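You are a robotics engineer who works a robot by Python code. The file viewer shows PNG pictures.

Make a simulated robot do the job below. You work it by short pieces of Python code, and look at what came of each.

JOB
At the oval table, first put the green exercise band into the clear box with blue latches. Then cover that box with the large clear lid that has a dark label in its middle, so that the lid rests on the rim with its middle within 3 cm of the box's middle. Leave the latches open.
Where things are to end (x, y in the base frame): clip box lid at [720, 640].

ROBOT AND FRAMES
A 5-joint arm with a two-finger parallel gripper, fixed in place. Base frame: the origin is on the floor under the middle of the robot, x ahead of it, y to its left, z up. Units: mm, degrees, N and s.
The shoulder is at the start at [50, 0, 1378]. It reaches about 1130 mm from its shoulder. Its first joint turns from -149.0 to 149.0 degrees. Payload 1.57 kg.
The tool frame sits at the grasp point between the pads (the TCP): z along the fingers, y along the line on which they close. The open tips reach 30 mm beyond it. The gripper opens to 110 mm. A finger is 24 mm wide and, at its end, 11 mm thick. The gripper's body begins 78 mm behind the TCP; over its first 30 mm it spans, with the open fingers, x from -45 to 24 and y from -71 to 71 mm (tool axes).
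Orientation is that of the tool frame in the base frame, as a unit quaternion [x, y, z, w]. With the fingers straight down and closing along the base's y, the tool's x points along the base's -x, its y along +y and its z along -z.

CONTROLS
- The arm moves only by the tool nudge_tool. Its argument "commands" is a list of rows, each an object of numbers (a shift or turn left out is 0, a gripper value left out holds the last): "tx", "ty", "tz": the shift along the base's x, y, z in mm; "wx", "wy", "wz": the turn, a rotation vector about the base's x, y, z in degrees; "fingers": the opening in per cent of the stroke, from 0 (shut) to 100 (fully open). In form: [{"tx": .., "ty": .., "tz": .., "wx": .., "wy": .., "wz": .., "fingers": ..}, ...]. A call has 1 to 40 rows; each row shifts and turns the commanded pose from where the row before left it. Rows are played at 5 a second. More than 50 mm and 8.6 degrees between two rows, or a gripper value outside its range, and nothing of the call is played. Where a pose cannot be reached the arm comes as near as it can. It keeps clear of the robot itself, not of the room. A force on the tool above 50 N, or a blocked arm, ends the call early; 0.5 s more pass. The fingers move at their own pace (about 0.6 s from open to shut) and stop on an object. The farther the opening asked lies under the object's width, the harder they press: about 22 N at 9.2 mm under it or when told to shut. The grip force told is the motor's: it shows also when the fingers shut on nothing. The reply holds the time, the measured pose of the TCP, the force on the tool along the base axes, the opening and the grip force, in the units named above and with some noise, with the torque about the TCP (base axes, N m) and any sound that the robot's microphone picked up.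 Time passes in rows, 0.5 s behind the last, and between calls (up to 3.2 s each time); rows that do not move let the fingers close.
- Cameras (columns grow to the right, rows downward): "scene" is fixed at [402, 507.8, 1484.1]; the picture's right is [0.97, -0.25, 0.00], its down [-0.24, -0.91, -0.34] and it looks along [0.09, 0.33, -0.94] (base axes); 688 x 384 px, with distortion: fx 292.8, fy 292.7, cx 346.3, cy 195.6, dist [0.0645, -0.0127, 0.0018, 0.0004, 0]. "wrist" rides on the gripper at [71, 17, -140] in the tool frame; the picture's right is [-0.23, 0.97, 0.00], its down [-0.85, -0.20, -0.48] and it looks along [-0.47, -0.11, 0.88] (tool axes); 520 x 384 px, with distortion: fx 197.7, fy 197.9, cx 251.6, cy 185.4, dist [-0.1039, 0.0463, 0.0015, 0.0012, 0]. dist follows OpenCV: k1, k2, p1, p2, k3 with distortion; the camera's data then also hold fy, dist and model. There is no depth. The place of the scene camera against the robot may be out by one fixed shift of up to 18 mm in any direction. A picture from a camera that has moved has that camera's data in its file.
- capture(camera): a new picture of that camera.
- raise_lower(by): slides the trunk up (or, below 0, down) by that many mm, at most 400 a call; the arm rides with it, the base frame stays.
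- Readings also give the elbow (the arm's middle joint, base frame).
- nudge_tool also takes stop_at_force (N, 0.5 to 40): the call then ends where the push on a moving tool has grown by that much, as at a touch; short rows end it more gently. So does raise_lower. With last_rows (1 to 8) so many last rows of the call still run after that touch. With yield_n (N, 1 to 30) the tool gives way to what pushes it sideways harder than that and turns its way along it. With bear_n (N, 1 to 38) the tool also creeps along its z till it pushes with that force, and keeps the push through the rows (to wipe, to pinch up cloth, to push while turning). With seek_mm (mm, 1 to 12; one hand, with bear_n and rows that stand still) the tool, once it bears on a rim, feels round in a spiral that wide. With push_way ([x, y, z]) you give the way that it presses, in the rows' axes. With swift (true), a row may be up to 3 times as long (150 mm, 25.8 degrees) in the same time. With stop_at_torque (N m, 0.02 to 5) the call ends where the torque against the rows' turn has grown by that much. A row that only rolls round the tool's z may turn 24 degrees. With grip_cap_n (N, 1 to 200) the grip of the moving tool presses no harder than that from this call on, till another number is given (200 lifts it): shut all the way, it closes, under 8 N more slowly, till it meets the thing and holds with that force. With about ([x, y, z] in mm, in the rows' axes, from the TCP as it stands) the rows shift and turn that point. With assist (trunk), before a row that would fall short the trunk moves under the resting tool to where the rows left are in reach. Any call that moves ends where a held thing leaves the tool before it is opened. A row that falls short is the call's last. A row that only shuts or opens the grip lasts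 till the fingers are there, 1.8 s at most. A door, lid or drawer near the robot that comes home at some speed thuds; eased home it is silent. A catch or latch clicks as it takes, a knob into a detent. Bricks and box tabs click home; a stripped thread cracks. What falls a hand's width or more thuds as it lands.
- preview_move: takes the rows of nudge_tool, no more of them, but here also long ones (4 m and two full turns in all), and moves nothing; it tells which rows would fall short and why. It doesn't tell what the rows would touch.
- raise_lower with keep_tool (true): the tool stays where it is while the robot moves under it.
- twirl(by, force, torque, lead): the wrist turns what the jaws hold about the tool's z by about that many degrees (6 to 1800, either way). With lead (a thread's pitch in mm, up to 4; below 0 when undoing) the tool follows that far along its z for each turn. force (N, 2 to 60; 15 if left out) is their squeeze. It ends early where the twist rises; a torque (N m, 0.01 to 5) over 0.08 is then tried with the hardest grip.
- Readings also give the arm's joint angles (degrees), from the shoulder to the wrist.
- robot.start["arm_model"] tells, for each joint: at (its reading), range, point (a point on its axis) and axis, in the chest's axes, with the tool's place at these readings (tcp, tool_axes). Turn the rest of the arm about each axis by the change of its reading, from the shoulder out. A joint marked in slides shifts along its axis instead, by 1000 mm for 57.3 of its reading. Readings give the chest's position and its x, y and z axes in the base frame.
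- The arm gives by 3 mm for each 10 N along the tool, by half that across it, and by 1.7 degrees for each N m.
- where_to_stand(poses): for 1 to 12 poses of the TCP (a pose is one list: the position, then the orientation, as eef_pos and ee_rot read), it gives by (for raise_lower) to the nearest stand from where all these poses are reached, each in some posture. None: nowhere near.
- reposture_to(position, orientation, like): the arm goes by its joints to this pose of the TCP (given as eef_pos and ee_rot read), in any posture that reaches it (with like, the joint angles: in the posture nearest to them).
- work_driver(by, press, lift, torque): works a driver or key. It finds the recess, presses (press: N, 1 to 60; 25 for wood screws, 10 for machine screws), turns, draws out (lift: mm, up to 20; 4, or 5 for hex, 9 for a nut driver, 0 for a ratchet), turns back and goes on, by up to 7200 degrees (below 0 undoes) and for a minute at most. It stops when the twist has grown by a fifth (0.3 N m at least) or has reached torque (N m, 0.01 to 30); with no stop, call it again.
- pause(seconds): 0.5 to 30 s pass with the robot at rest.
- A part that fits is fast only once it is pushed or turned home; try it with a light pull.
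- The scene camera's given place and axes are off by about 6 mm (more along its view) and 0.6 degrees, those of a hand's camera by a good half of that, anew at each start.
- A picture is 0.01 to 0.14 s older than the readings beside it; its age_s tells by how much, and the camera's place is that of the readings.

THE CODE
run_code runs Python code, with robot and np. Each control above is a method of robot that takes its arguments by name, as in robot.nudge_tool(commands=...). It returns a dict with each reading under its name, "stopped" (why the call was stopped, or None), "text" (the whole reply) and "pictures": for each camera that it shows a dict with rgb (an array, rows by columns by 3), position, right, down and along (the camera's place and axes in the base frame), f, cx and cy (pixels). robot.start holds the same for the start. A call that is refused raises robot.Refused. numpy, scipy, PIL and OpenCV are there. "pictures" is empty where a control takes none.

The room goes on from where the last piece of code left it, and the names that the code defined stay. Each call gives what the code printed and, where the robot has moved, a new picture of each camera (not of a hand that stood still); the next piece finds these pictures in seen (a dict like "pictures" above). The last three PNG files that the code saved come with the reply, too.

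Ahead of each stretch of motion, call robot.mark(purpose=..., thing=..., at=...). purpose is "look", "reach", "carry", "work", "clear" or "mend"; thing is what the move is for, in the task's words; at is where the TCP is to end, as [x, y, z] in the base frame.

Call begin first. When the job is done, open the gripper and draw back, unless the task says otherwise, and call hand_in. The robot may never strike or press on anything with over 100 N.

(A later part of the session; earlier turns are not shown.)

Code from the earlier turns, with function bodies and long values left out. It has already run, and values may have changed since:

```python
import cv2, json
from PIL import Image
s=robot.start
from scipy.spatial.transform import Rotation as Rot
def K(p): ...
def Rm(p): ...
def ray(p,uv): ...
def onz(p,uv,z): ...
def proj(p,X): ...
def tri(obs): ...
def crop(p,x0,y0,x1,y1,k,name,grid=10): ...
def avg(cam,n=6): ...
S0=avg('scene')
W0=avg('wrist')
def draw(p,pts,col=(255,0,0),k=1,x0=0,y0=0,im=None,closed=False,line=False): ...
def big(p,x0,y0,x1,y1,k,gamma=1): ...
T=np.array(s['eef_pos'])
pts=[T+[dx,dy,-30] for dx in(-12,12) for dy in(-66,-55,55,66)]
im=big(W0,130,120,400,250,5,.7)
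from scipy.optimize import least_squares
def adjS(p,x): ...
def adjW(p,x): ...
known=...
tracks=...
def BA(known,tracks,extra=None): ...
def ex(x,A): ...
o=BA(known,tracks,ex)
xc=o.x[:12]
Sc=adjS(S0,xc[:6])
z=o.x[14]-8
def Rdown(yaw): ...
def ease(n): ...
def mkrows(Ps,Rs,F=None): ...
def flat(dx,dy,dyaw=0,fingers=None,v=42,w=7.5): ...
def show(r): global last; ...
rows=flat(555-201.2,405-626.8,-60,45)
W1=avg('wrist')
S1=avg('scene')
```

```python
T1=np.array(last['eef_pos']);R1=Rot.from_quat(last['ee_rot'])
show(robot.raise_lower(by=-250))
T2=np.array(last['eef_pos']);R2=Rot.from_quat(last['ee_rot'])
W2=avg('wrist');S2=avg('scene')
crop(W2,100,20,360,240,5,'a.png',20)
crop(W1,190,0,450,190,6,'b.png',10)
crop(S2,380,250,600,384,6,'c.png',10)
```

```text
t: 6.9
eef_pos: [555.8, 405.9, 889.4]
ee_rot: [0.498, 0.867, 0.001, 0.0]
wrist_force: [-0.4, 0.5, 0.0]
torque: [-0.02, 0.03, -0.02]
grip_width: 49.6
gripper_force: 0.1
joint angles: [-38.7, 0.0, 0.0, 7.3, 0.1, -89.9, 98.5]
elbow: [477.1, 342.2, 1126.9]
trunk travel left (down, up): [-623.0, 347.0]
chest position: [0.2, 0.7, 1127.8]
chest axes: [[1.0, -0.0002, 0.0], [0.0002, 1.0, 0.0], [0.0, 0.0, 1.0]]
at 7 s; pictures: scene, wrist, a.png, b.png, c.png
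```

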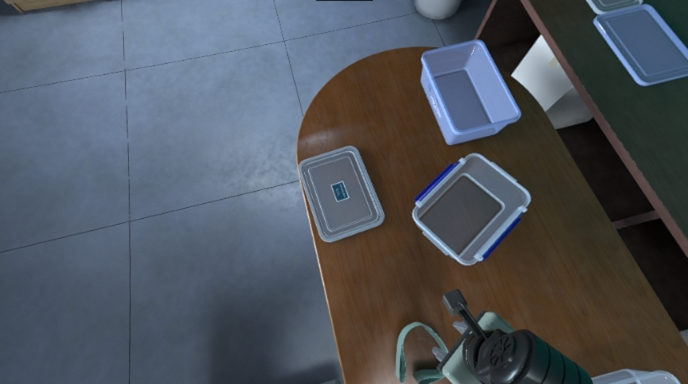

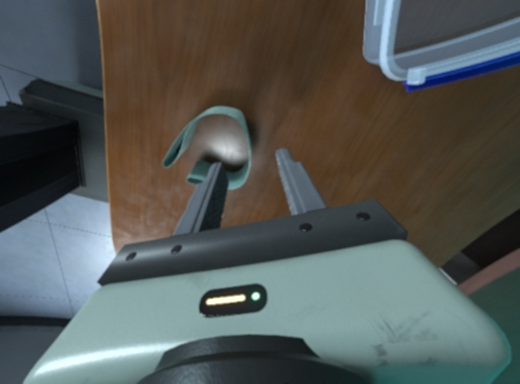

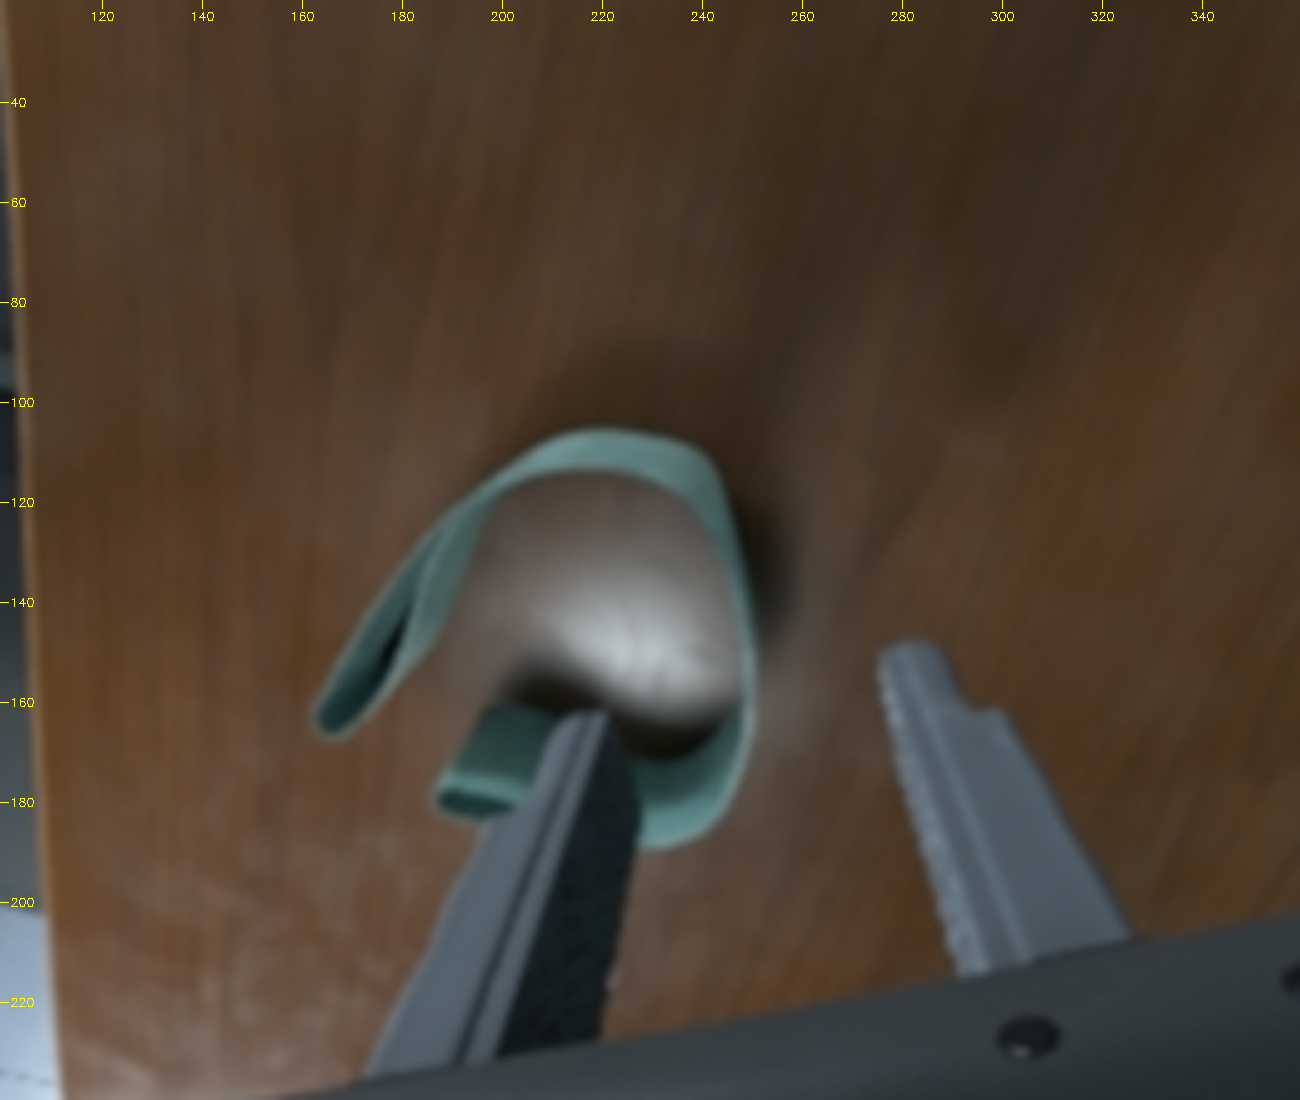

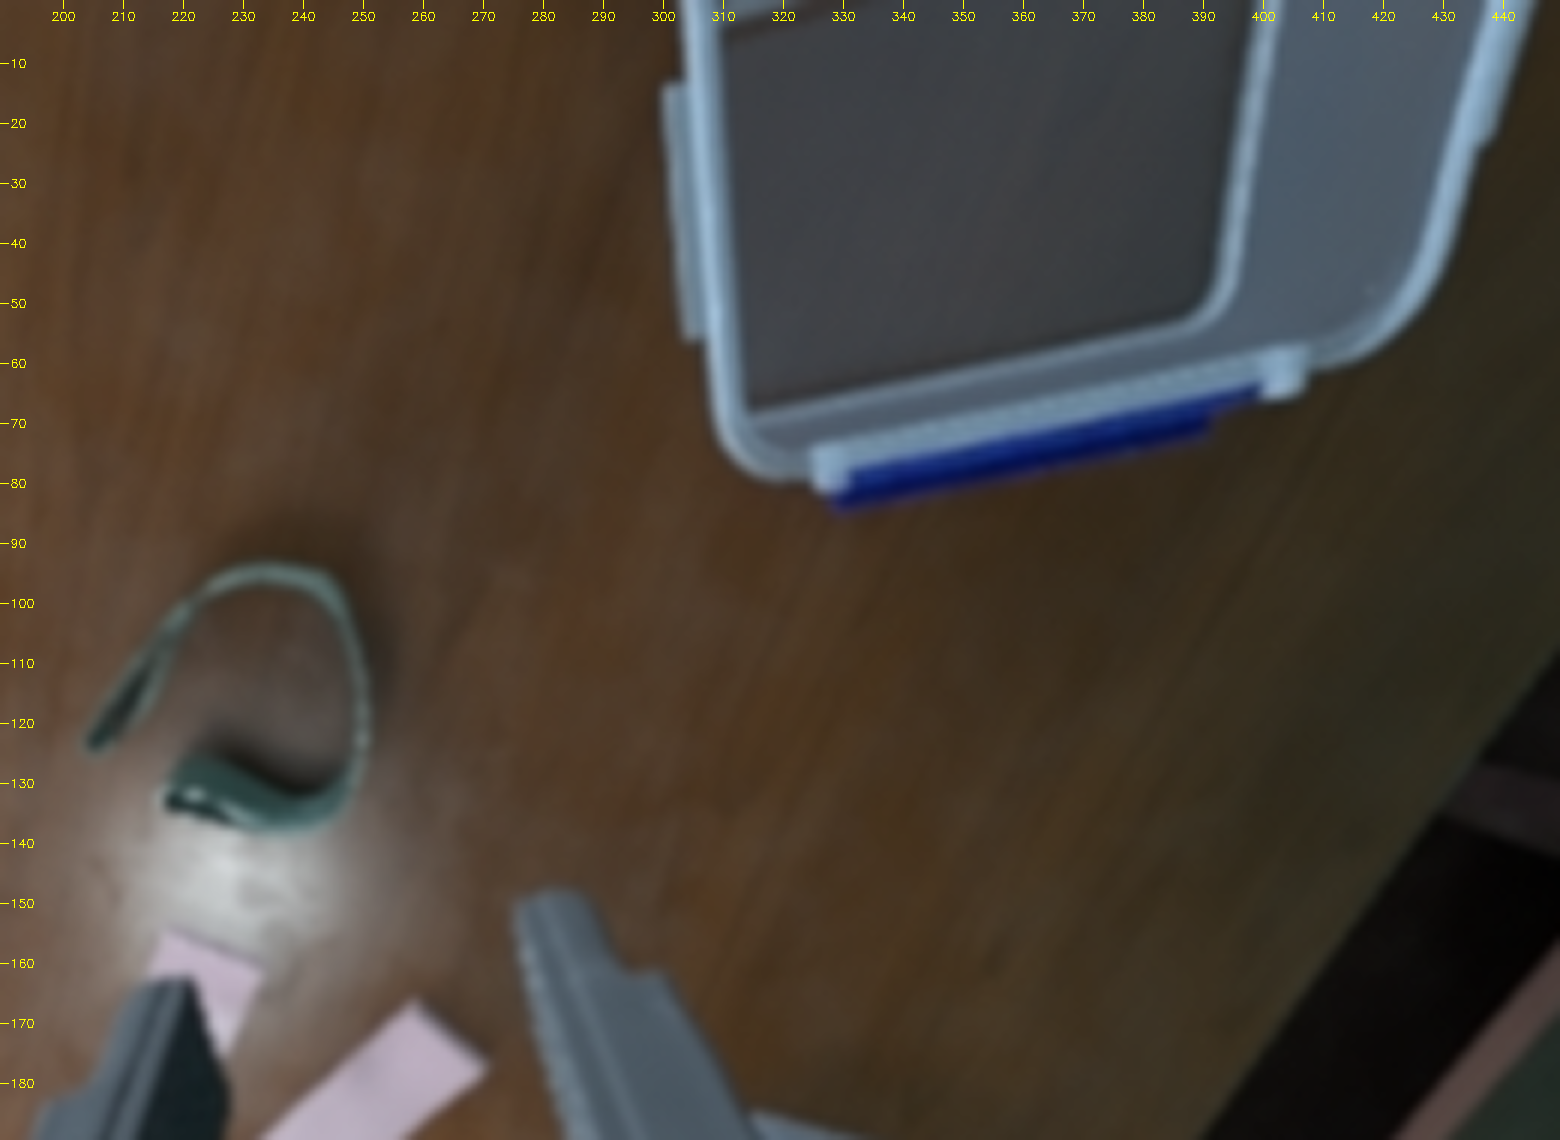

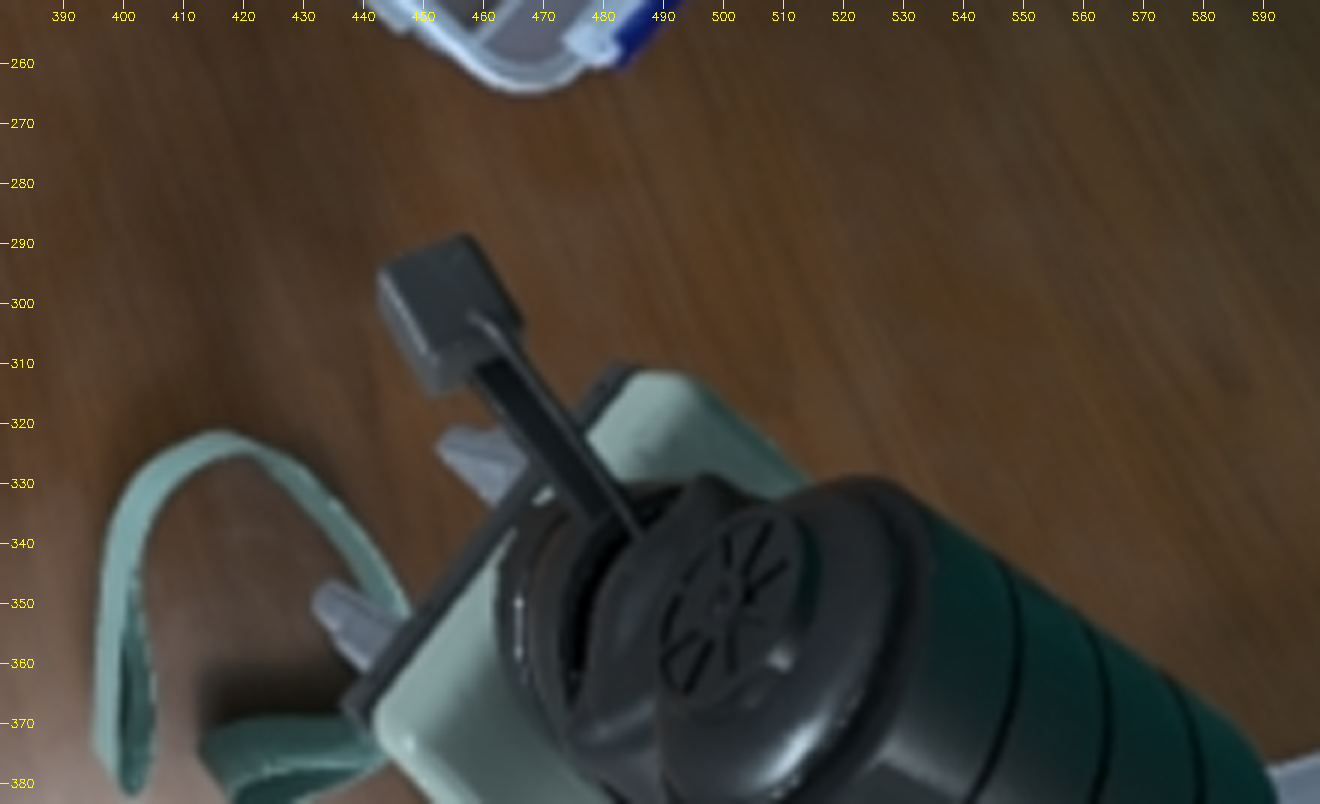

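```python
crop(W2,350,0,520,110,8,'a.png',10)
crop(S1,515,265,688,384,8,'b.png',10)
for sgn in(1,-1):
    print(proj(Sc,[T2+R2.apply([11.5,sgn*24.8,30]),T2+R2.apply([11.5,sgn*34.8,30])]),proj(Sc,[T1+R1.apply([11.5,sgn*24.8,30]),T1+R1.apply([11.5,sgn*34.8,30])]))
```

```text
[[454.8 323.1]
 [458.2 319. ]] [[536.2 342.4]
 [541.5 335.1]]
[[438.  344.3]
 [434.6 348.6]] [[508.8 380.6]
 [503.1 388.8]]
at 7 s; pictures: a.png, b.png
```

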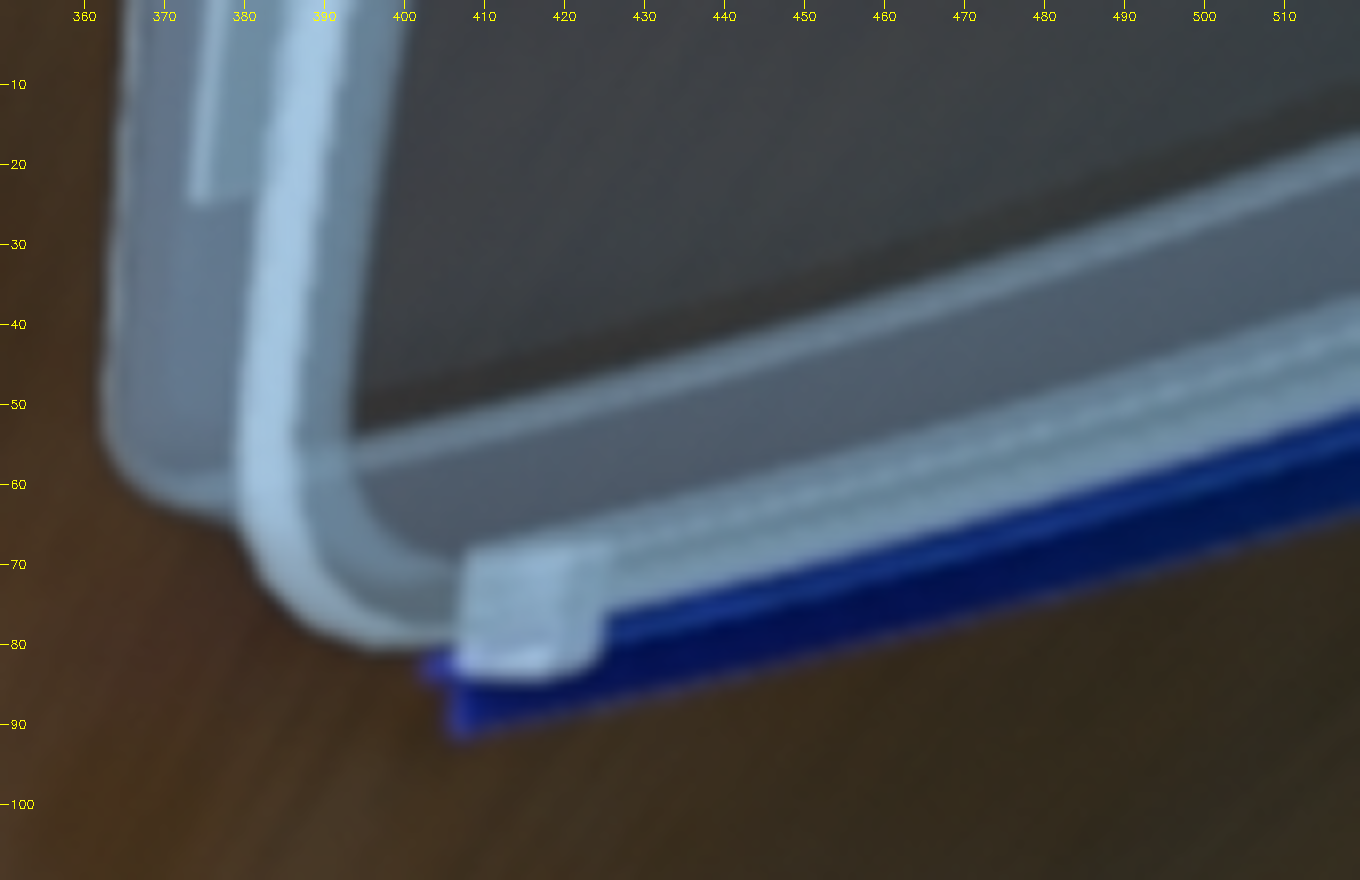

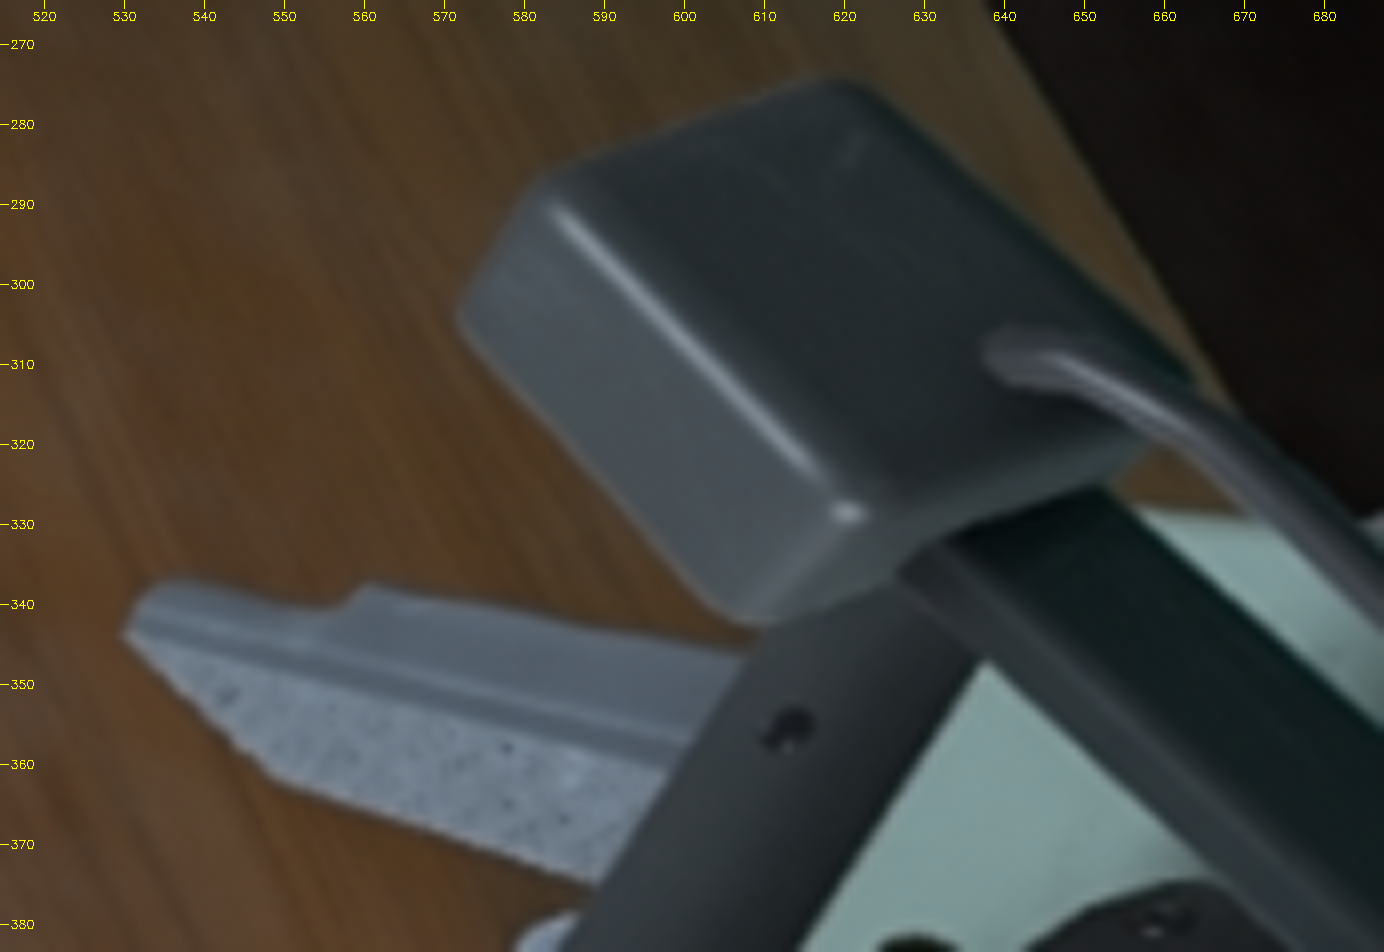

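```python
known+= [('S',S1,T1+R1.apply([11.5,24.8,30]),(529.8,343.7)),('S',S1,T1+R1.apply([-11.5,24.8,30]),(549.3,362)),
 ('S',S2,T2+R2.apply([11.5,24.8,30]),(452,324.7)),('S',S2,T2+R2.apply([11.5,-24.8,30]),(435,346))]
tracks=tracks[:4]+[
 [('S',S0,(483.3,260.7)),('W',W1,(328.5,85)),('W',W2,(406,92.3))], # latch corner
 [('S',S0,(446,254.8)),('W',W1,(303.5,56)),('W',W2,(373.3,25))], # tab corner
 [('S',S0,(421.7,232.3)),('W',W1,(300,13.8))],
 [('S',S0,(520.7,219)),('W',W1,(391,71.5))],
 [('S',S0,(503,205.5)),('W',W1,(392,51))], # floor corner
 [('S',S0,(401.5,381.5)),('W',W1,(204.5,124.3)),('W',W2,(164,166.5))], # band end top
 [('W',W1,(217,133)),('W',W2,(187,178.7))],
 [('S',S0,(412.5,374)),('W',W1,(220.5,126.5)),('W',W2,(196.5,162))], # band bottom
 [('S',S0,(516.3,180)),('W',W1,(438,23.5))],
]
o=BA(known,tracks,ex);xc=o.x[:12]
print(xc.round(2).tolist(),o.x[12:].reshape(-1,3),o.fun)
Sc=adjS(S0,xc[:6]);W2c=adjW(W2,xc[6:]);W1c=adjW(W1,xc[6:]);W0c=adjW(W0,xc[6:])
for z in(730,740,750):
    print(z,[onz(Sc,u,z) for u in [(314.5,249),(343,383)]],[onz(W0c,u,z) for u in [(265,159),(197,175)]],onz(W2c,(104.5,120),z))
for z in (750,770,790):
    print(z,[onz(W2c,u,z) for u in [(238,116),(244.5,126),(248,142),(249.5,158),(247,172),(240,186)]],[onz(Sc,u,z) for u in [(428,327),(436,334),(445,347)]])
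```

```text
[-6.09, 8.65, -14.09, -0.35, 0.68, 0.04, -1.47, -1.98, -2.41, -0.58, 0.55, 0.02] [[425.3 754.4 753.6]
 [457.  756.6 756.4]
 [388.1 684.  758.2]
 [498.  694.7 756.5]
 [704.7 521.1 793.8]
 [622.6 552.1 819.3]
 [585.6 611.  829.3]
 [814.1 588.  811.9]
 [824.1 636.6 756. ]
 [456.2 350.4 799. ]
 [487.8 340.  796.9]
 [488.1 344.3 747.5]
 [845.4 677.6 814.3]] [-0.6  0.8 -1.3 -0.8  1.5  0.1 -0.6 -0.8 -1.  -2.3  2.2  0.1  0.   0.8
 -0.8 -1.1 -0.3  0.6 -1.2  0.5  0.   0.1  0.1 -0.5  0.3 -0.5  0.6 -0.4
 -0.  -0.5  0.1 -0.9  0.   0.1  0.1  0.  -0.  -0.1 -0.1 -0.   0.  -0.1
 -0.1 -0.  -0.   0.7  0.9  0.1 -0.2  1.2  0.8  1.1  0.  -0.9  0.4  0.7
  1.2  1.  -0.5 -0.7 -0.1  0.2  0.1 -0.1 -0.3  0.2  0.3  0.1 -0.2  0.1
  0.2  0.1 -0.2 -0.5  0.5  1.5 -0.4 -0.4 -0.5 -0.3  0.3  0.2  0.3 -0.3
 -0.9  0.4  0.2 -0.2  0.1 -0.  -0.  -0.  -0.9 -0.4]
730 [array([341.4, 653.4, 730. ]), array([340.4, 360.8, 730. ])] [array([348.9, 637.8, 730. ]), array([352.2, 421.7, 730. ])] [336.2 363.7 730. ]
740 [array([342.2, 651.6, 740. ]), array([341.2, 362.9, 740. ])] [array([344.8, 637.9, 740. ]), array([348.1, 425.8, 740. ])] [342.7 367.5 740. ]
750 [array([342.9, 649.7, 750. ]), array([341.9, 365. , 750. ])] [array([340.8, 638. , 750. ]), array([344. , 429.8, 750. ])] [349.3 371.3 750. ]
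750 [array([530.9, 428.8, 750. ]), array([543.3, 418.3, 750. ]), array([554.6, 397.7, 750. ]), array([563.9, 374.7, 750. ]), array([566.9, 351.4, 750. ]), array([563.2, 324.2, 750. ])] [array([550. , 419.8, 750. ]), array([562. , 402.7, 750. ]), array([571.5, 374.9, 750. ])]
770 [array([531. , 432.3, 770. ]), array([542.5, 422.5, 770. ]), array([553. , 403.4, 770. ]), array([561.7, 382.1, 770. ]), array([564.5, 360.4, 770. ]), array([561. , 335.2, 770. ])] [array([545.7, 422.5, 770. ]), array([557.4, 405.9, 770. ]), array([566.6, 378.8, 770. ])]
790 [array([531.2, 435.7, 790. ]), array([541.7, 426.7, 790. ]), array([551.5, 409.1, 790. ]), array([559.4, 389.4, 790. ]), array([562. , 369.4, 790. ]), array([558.9, 346.2, 790. ])] [array([541.4, 425.2, 790. ]), array([552.8, 409.1, 790. ]), array([561.7, 382.7, 790. ])]
at 7 s; pictures: none, as the robot has not moved
```

```python
robot.mark(purpose='reach',thing='green exercise band',at=[555,405,791])
show(robot.raise_lower(by=-98))
W3=robot.capture(camera='wrist')['pictures']['wrist']
if last['stopped'] is None and abs(last['wrist_force'][2])<3:
    show(robot.nudge_tool(commands=[{'fingers':0}]))
crop(W3,100,60,380,260,4,'a.png',20)
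```

```text
t: 8.5
eef_pos: [555.8, 404.8, 791.9]
ee_rot: [0.498, 0.867, 0.001, 0.0]
wrist_force: [1.2, -0.8, 0.1]
torque: [0.02, -0.02, -0.03]
grip_width: 49.6
gripper_force: 0.0
joint angles: [-38.7, 0.0, 0.0, 7.3, 0.1, -89.9, 98.5]
elbow: [479.9, 341.7, 1029.2]
trunk travel left (down, up): [-525.0, 445.0]
chest position: [-0.2, -0.6, 1030.5]
chest axes: [[1.0, -0.0001, 0.0], [0.0001, 1.0, -0.0001], [0.0, 0.0001, 1.0]]
t: 10.1
eef_pos: [555.8, 404.9, 791.9]
ee_rot: [0.498, 0.867, 0.001, 0.0]
wrist_force: [-0.7, 0.0, 0.2]
mean force: [-0.07, 0.1, -0.14]
torque: [0.0, 0.0, 0.0]
grip_width: 2.2
gripper_force: 21.9
joint angles: [-38.7, 0.0, 0.0, 7.3, 0.1, -89.9, 98.5]
elbow: [479.9, 341.7, 1029.2]
joints allow a turn about the tool's z of: [70.0, -270.0]
trunk travel left (down, up): [-525.0, 445.0]
chest position: [-0.2, -0.6, 1030.6]
chest axes: [[1.0, -0.0001, 0.0], [0.0001, 1.0, 0.0], [0.0, 0.0, 1.0]]
at 10 s; pictures: scene, wrist, a.png
```

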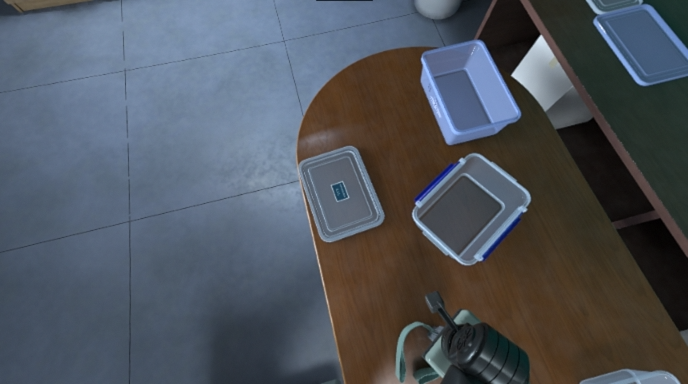

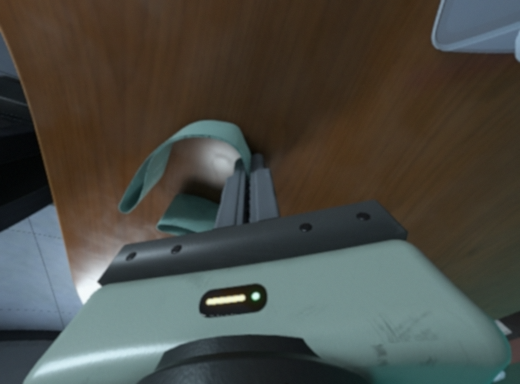

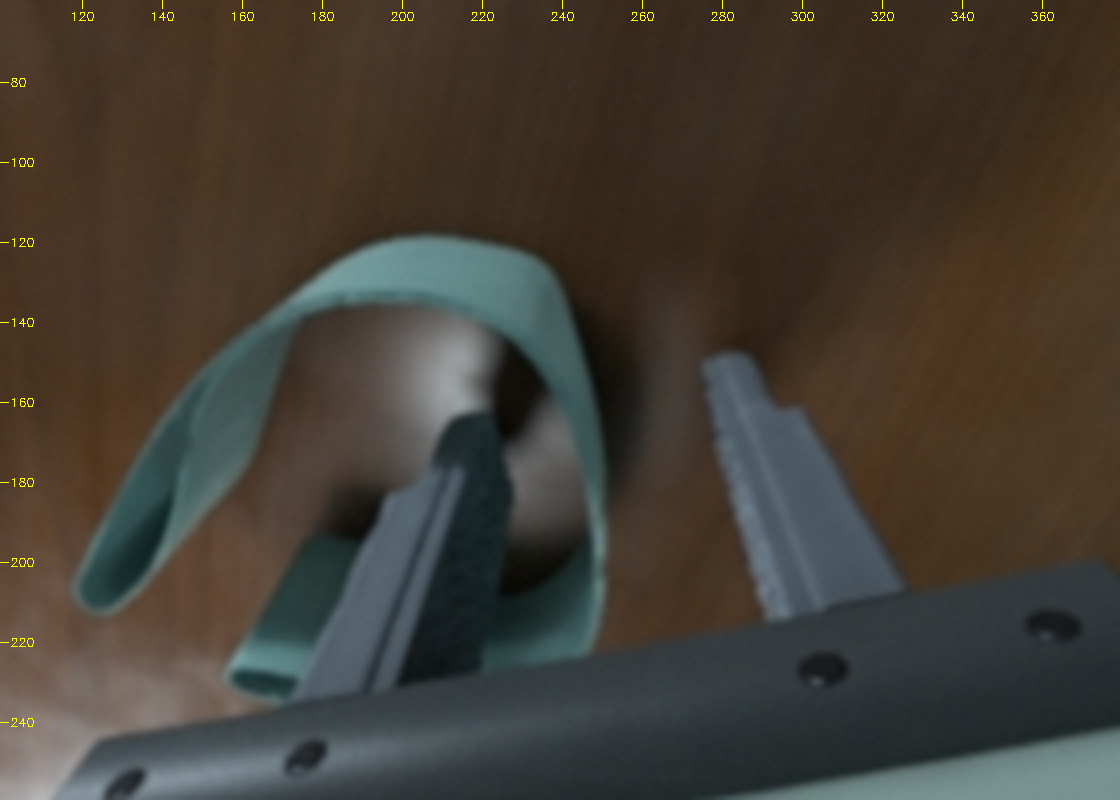

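```python
W3g=seen['wrist'];T3=np.array(last['eef_pos'])
robot.mark(purpose='carry',thing='green exercise band',at=[556,405,927])
show(robot.raise_lower(by=135))
W4=avg('wrist');W4c=adjW(W4,xc[6:])
W3c=adjW(W3g,xc[6:])
Ry=Rdown(30)
print('band in tool',[Ry.inv().apply(onz(W3c,u,z)-T3) for u,z in [((120,209),798),((159,227),797),((172,232),797),((175,137),798),((205,135),798),((205,120),747),((140,167),798)]])
print([Ry.inv().apply(onz(W2c,u,z)-T3) for u,z in [((230,189),797),((243,182),797),((195,184),797)]])
print('floor',[onz(Sc,u,750) for u in [(464,173),(503.5,205.3),(456.5,257),(416,219)]])
print('hinge',[onz(Sc,u,830) for u in [(417.5,203),(461.5,160),(523,208.5),(478,257)]])
```

```text
t: 12.2
eef_pos: [556.9, 404.1, 927.6]
ee_rot: [0.498, 0.867, 0.001, 0.0]
wrist_force: [-0.1, 0.2, -0.2]
torque: [0.01, -0.02, -0.01]
grip_width: 2.2
gripper_force: 21.8
joint angles: [-38.7, 0.0, 0.0, 7.3, 0.1, -89.9, 98.5]
elbow: [475.3, 341.9, 1165.2]
trunk travel left (down, up): [-660.0, 310.0]
chest position: [0.3, -0.9, 1165.2]
chest axes: [[1.0, -0.0001, -0.0001], [0.0001, 1.0, -0.0001], [0.0001, 0.0001, 1.0]]
band in tool [array([   5.5, -113.1,   -6.1]), array([-21. , -88.9,  -5.1]), array([-29. , -79.6,  -5.1]), array([ 51.7, -41.1,  -6.1]), array([ 48. , -20.4,  -6.1]), array([ 50.9, -30.2,  44.9]), array([ 36.9, -76.4,  -6.1])]
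[array([-50.1, -39.8,  -5.1]), array([-43.7, -20.1,  -5.1]), array([-32. , -83.8,  -5.1])]
floor [array([769.5, 745.9, 750. ]), array([829.5, 638. , 750. ]), array([668.6, 546. , 750. ]), array([607. , 658.6, 750. ])]
hinge [array([599.2, 677.6, 830. ]), array([735.1, 753.5, 830. ]), array([818.5, 607.1, 830. ]), array([681.6, 531.9, 830. ])]
at 15 s; pictures: scene, wrist
```

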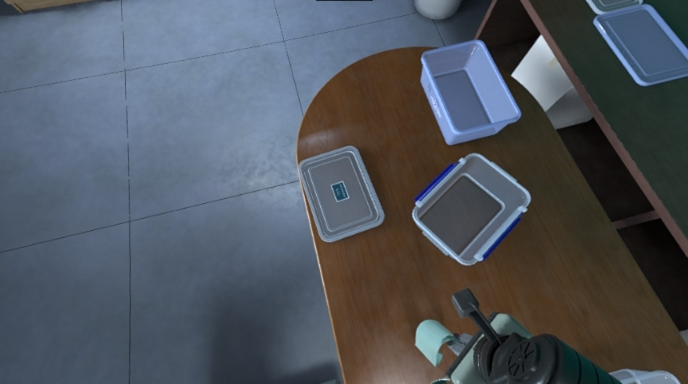

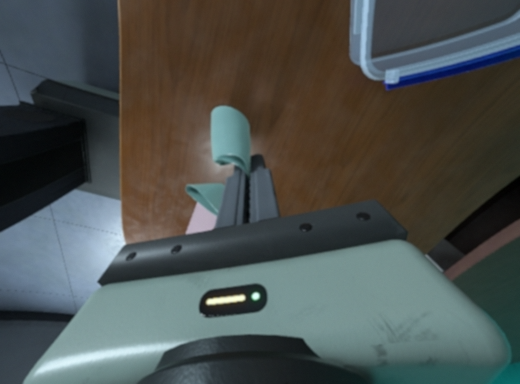

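```python
S4=avg('scene');W4=avg('wrist');W4c=adjW(W4,xc[6:]);T4=np.array(last['eef_pos'])
crop(W4,160,85,300,240,7,'a.png',10)
crop(S4,400,300,500,384,10,'b.png',10)
```

```text
at 25 s; pictures: a.png, b.png
```

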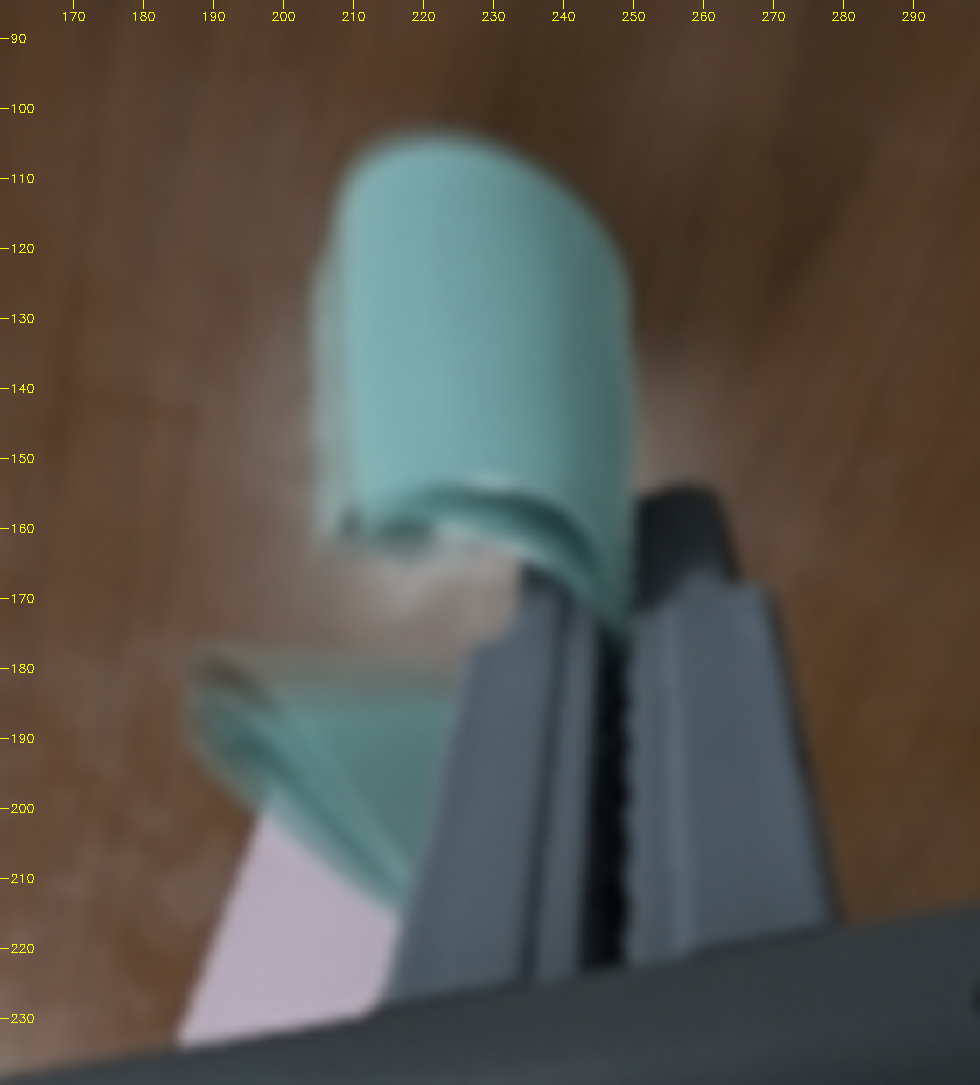

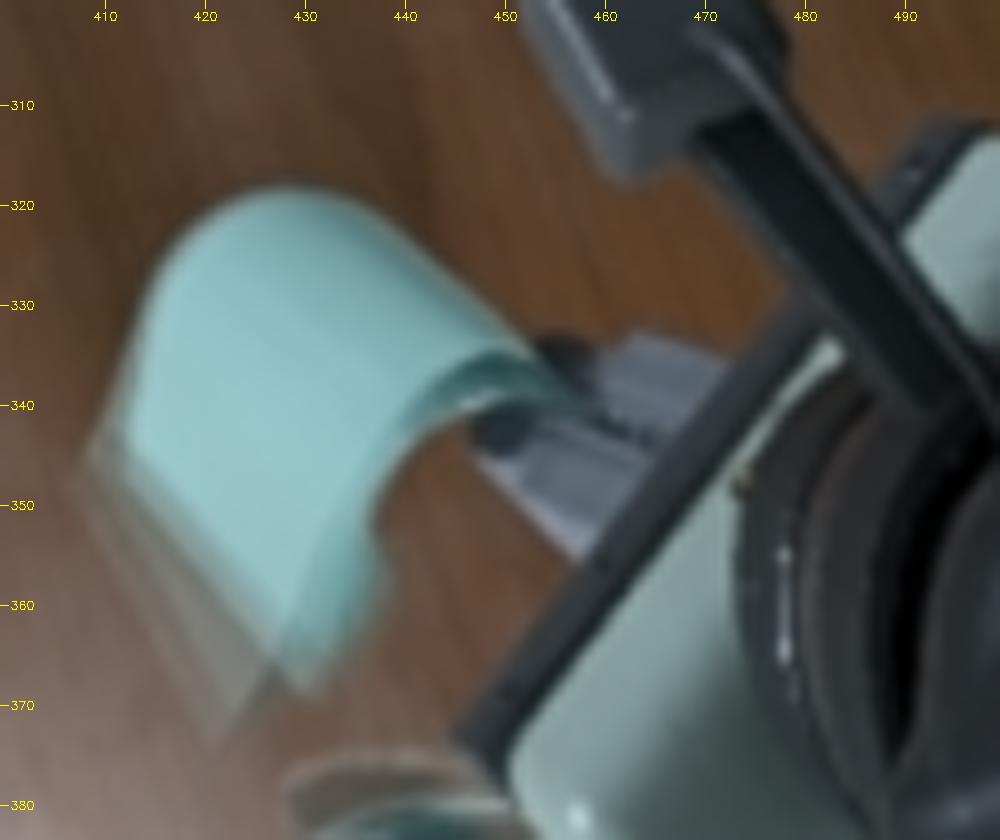

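```python
for a,b in [((430,368),(212,162)),((412,345),(209,128)),((447,335),(230,153)),((427,318),(222,104)),((430,381),(188,184))]:
    X,e=tri([(Sc,a),(W4c,b)]);print(X,e,Ry.inv().apply(X-T4))
ims=[]
for i in range(3):
    a=robot.capture(camera='scene')['pictures']['scene'];b=robot.capture(camera='wrist')['pictures']['wrist']
    ims.append(np.vstack([big(a,400,304,480,384,6),big(b,170,90,290,230,4)]))
Image.fromarray(np.hstack(ims)).save('a.png')
```

```text
[513.5 363.  816.1] [1.6, 1.6] [-13.9 -58.2 111.5]
[496.9 403.5 797.9] [0.3, 0.3] [ 29.5 -52.3 129.7]
[533.4 428.8 940.2] [1.8, 1.8] [ 33.1  -8.1 -12.6]
[517.5 455.9 916.9] [0.2, 0.2] [64.5 -8.2 10.7]
[496.7 358.3 876.6] [0.0, 0.0] [ -9.6 -75.   51. ]
at 25 s; pictures: a.png
```

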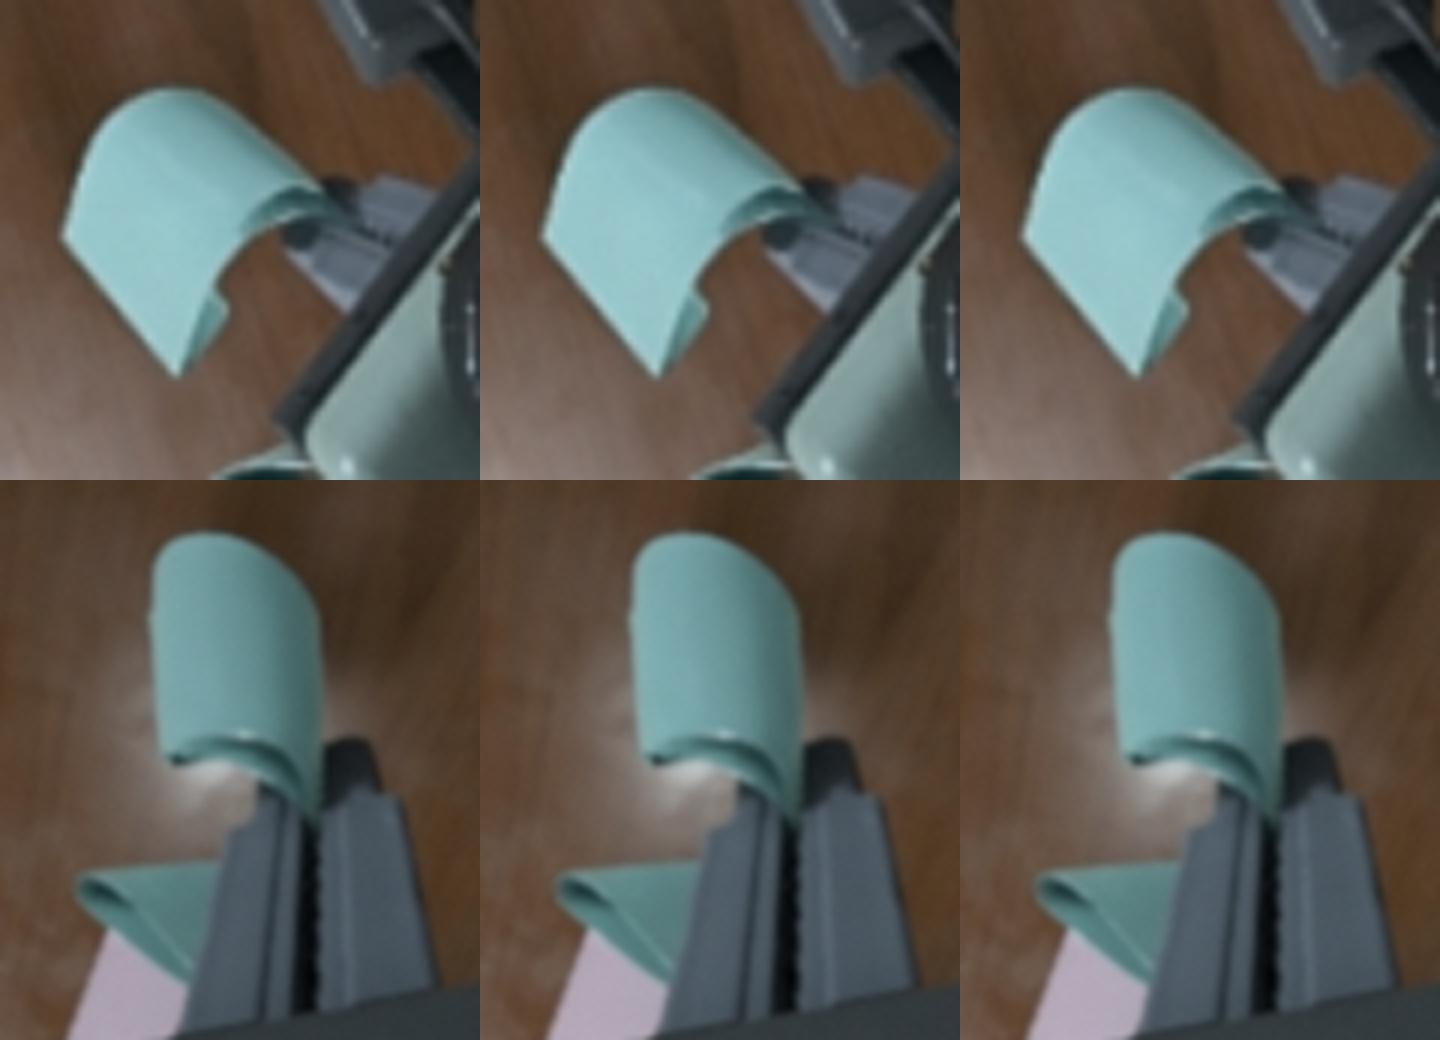

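```python
from scipy.spatial.transform import Slerp
LW=237.8
def pose(): return np.array(last['eef_pos'],float),Rot.from_quat(last['ee_rot'])
def wrist(P,R): return P-R.apply([0,0,LW])
def wpath(P0,R0,xy,R1,fingers=None,v=42,w=7.5,n=None):
    w0=wrist(P0,R0);w1=wrist(np.array([xy[0],xy[1],0.]),R1);w1[2]=w0[2]
    ang=np.degrees((R1*R0.inv()).magnitude());P1=w1+R1.apply([0,0,LW])
    if n is None: n=max(1,int(np.ceil(max(np.linalg.norm(P1-P0)/v,ang/w)*np.pi/2)))
    e=ease(n);Rs=Slerp([0,1],Rot.concatenate([R0,R1]))(np.clip(e,0,1))
    Ps=[w0+(w1-w0)*a+Rs[i].apply([0,0,LW]) for i,a in enumerate(e)]
    print('end',Ps[-1],'wrist radial',np.hypot(w1[0]-50,w1[1]).round(1),'rows',n)
    return mkrows(Ps,Rs,fingers)
def lean(R,azim,deg): # fingers lean toward azimuth
    a=np.radians(azim); return Rot.from_rotvec(np.radians(deg)*np.array([np.sin(a),-np.cos(a),0]))*R
Rb=lean(Rdown(30),43,16)
print(Rb.apply([0,0,1]))
robot.mark(purpose='carry',thing='green exercise band',at=[746,657,1007])
show(robot.raise_lower(by=70))
P,R=pose()
rows=wpath(P,Rdown(30),(746,657),Rb,v=36)
pv=robot.preview_move(commands=rows)['text'];print(pv)
if 'every row' in pv: show(robot.nudge_tool(commands=rows))
```

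```text
[ 0.2  0.2 -1. ]
t: 26.8
eef_pos: [554.6, 405.4, 996.3]
ee_rot: [0.498, 0.867, 0.001, 0.0]
wrist_force: [-0.2, -0.1, -0.3]
torque: [0.02, 0.02, 0.02]
grip_width: 2.2
gripper_force: 22.6
joint angles: [-38.7, 0.0, 0.0, 7.3, 0.0, -89.9, 98.5]
elbow: [474.4, 346.3, 1233.8]
trunk travel left (down, up): [-730.0, 240.0]
chest position: [-0.5, 1.3, 1233.1]
chest axes: [[1.0, 0.0, -0.0001], [0.0, 1.0, -0.0001], [0.0001, 0.0001, 1.0]]
end [ 746.   657.  1005.5] wrist radial 891.6 rows 14
every row is in reach
t: 30.7
eef_pos: [747.7, 658.1, 1005.8]
ee_rot: [0.494, 0.858, 0.134, 0.042]
wrist_force: [-0.3, 0.0, 0.2]
torque: [-0.01, 0.05, 0.02]
grip_width: 2.2
gripper_force: 22.5
joint angles: [-43.4, 0.0, 0.0, 21.4, -0.3, -73.9, 103.3]
elbow: [628.0, 545.6, 1234.0]
joints allow a turn about the tool's z of: [60.0, -270.0]
trunk travel left (down, up): [-730.0, 240.0]
chest position: [-0.5, 1.2, 1233.1]
chest axes: [[1.0, 0.0, -0.0001], [0.0, 1.0, 0.0], [0.0001, 0.0, 1.0]]
at 31 s; pictures: scene, wrist
```

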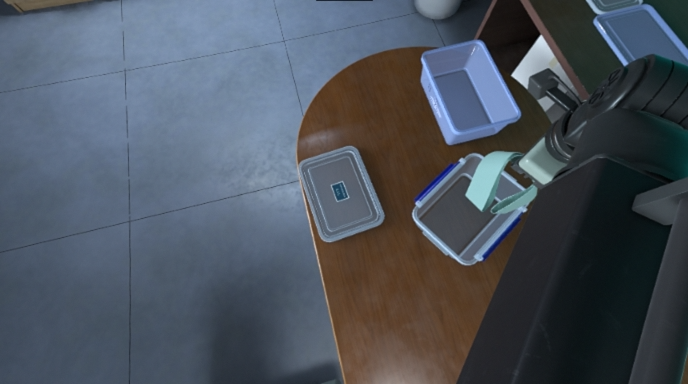

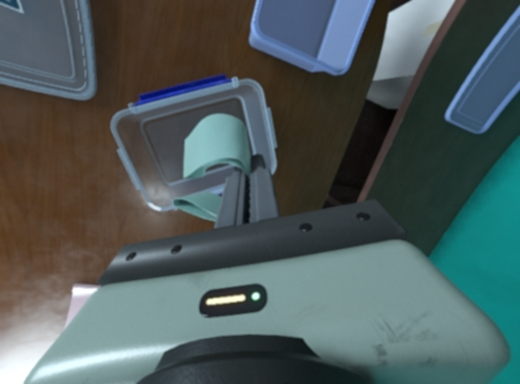

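```python
W5=avg('wrist',4);S5=robot.capture(camera='scene')['pictures']['scene'];W5s=robot.capture(camera='wrist')['pictures']['wrist'];T5,R5=pose()
crop(W5,100,60,290,230,7,'a.png',10)
crop(S5,450,135,560,235,9,'b.png',10)
crop(W5,0,0,115,110,10,'c.png',10)
```

```text
at 37 s; pictures: a.png, b.png, c.png
```

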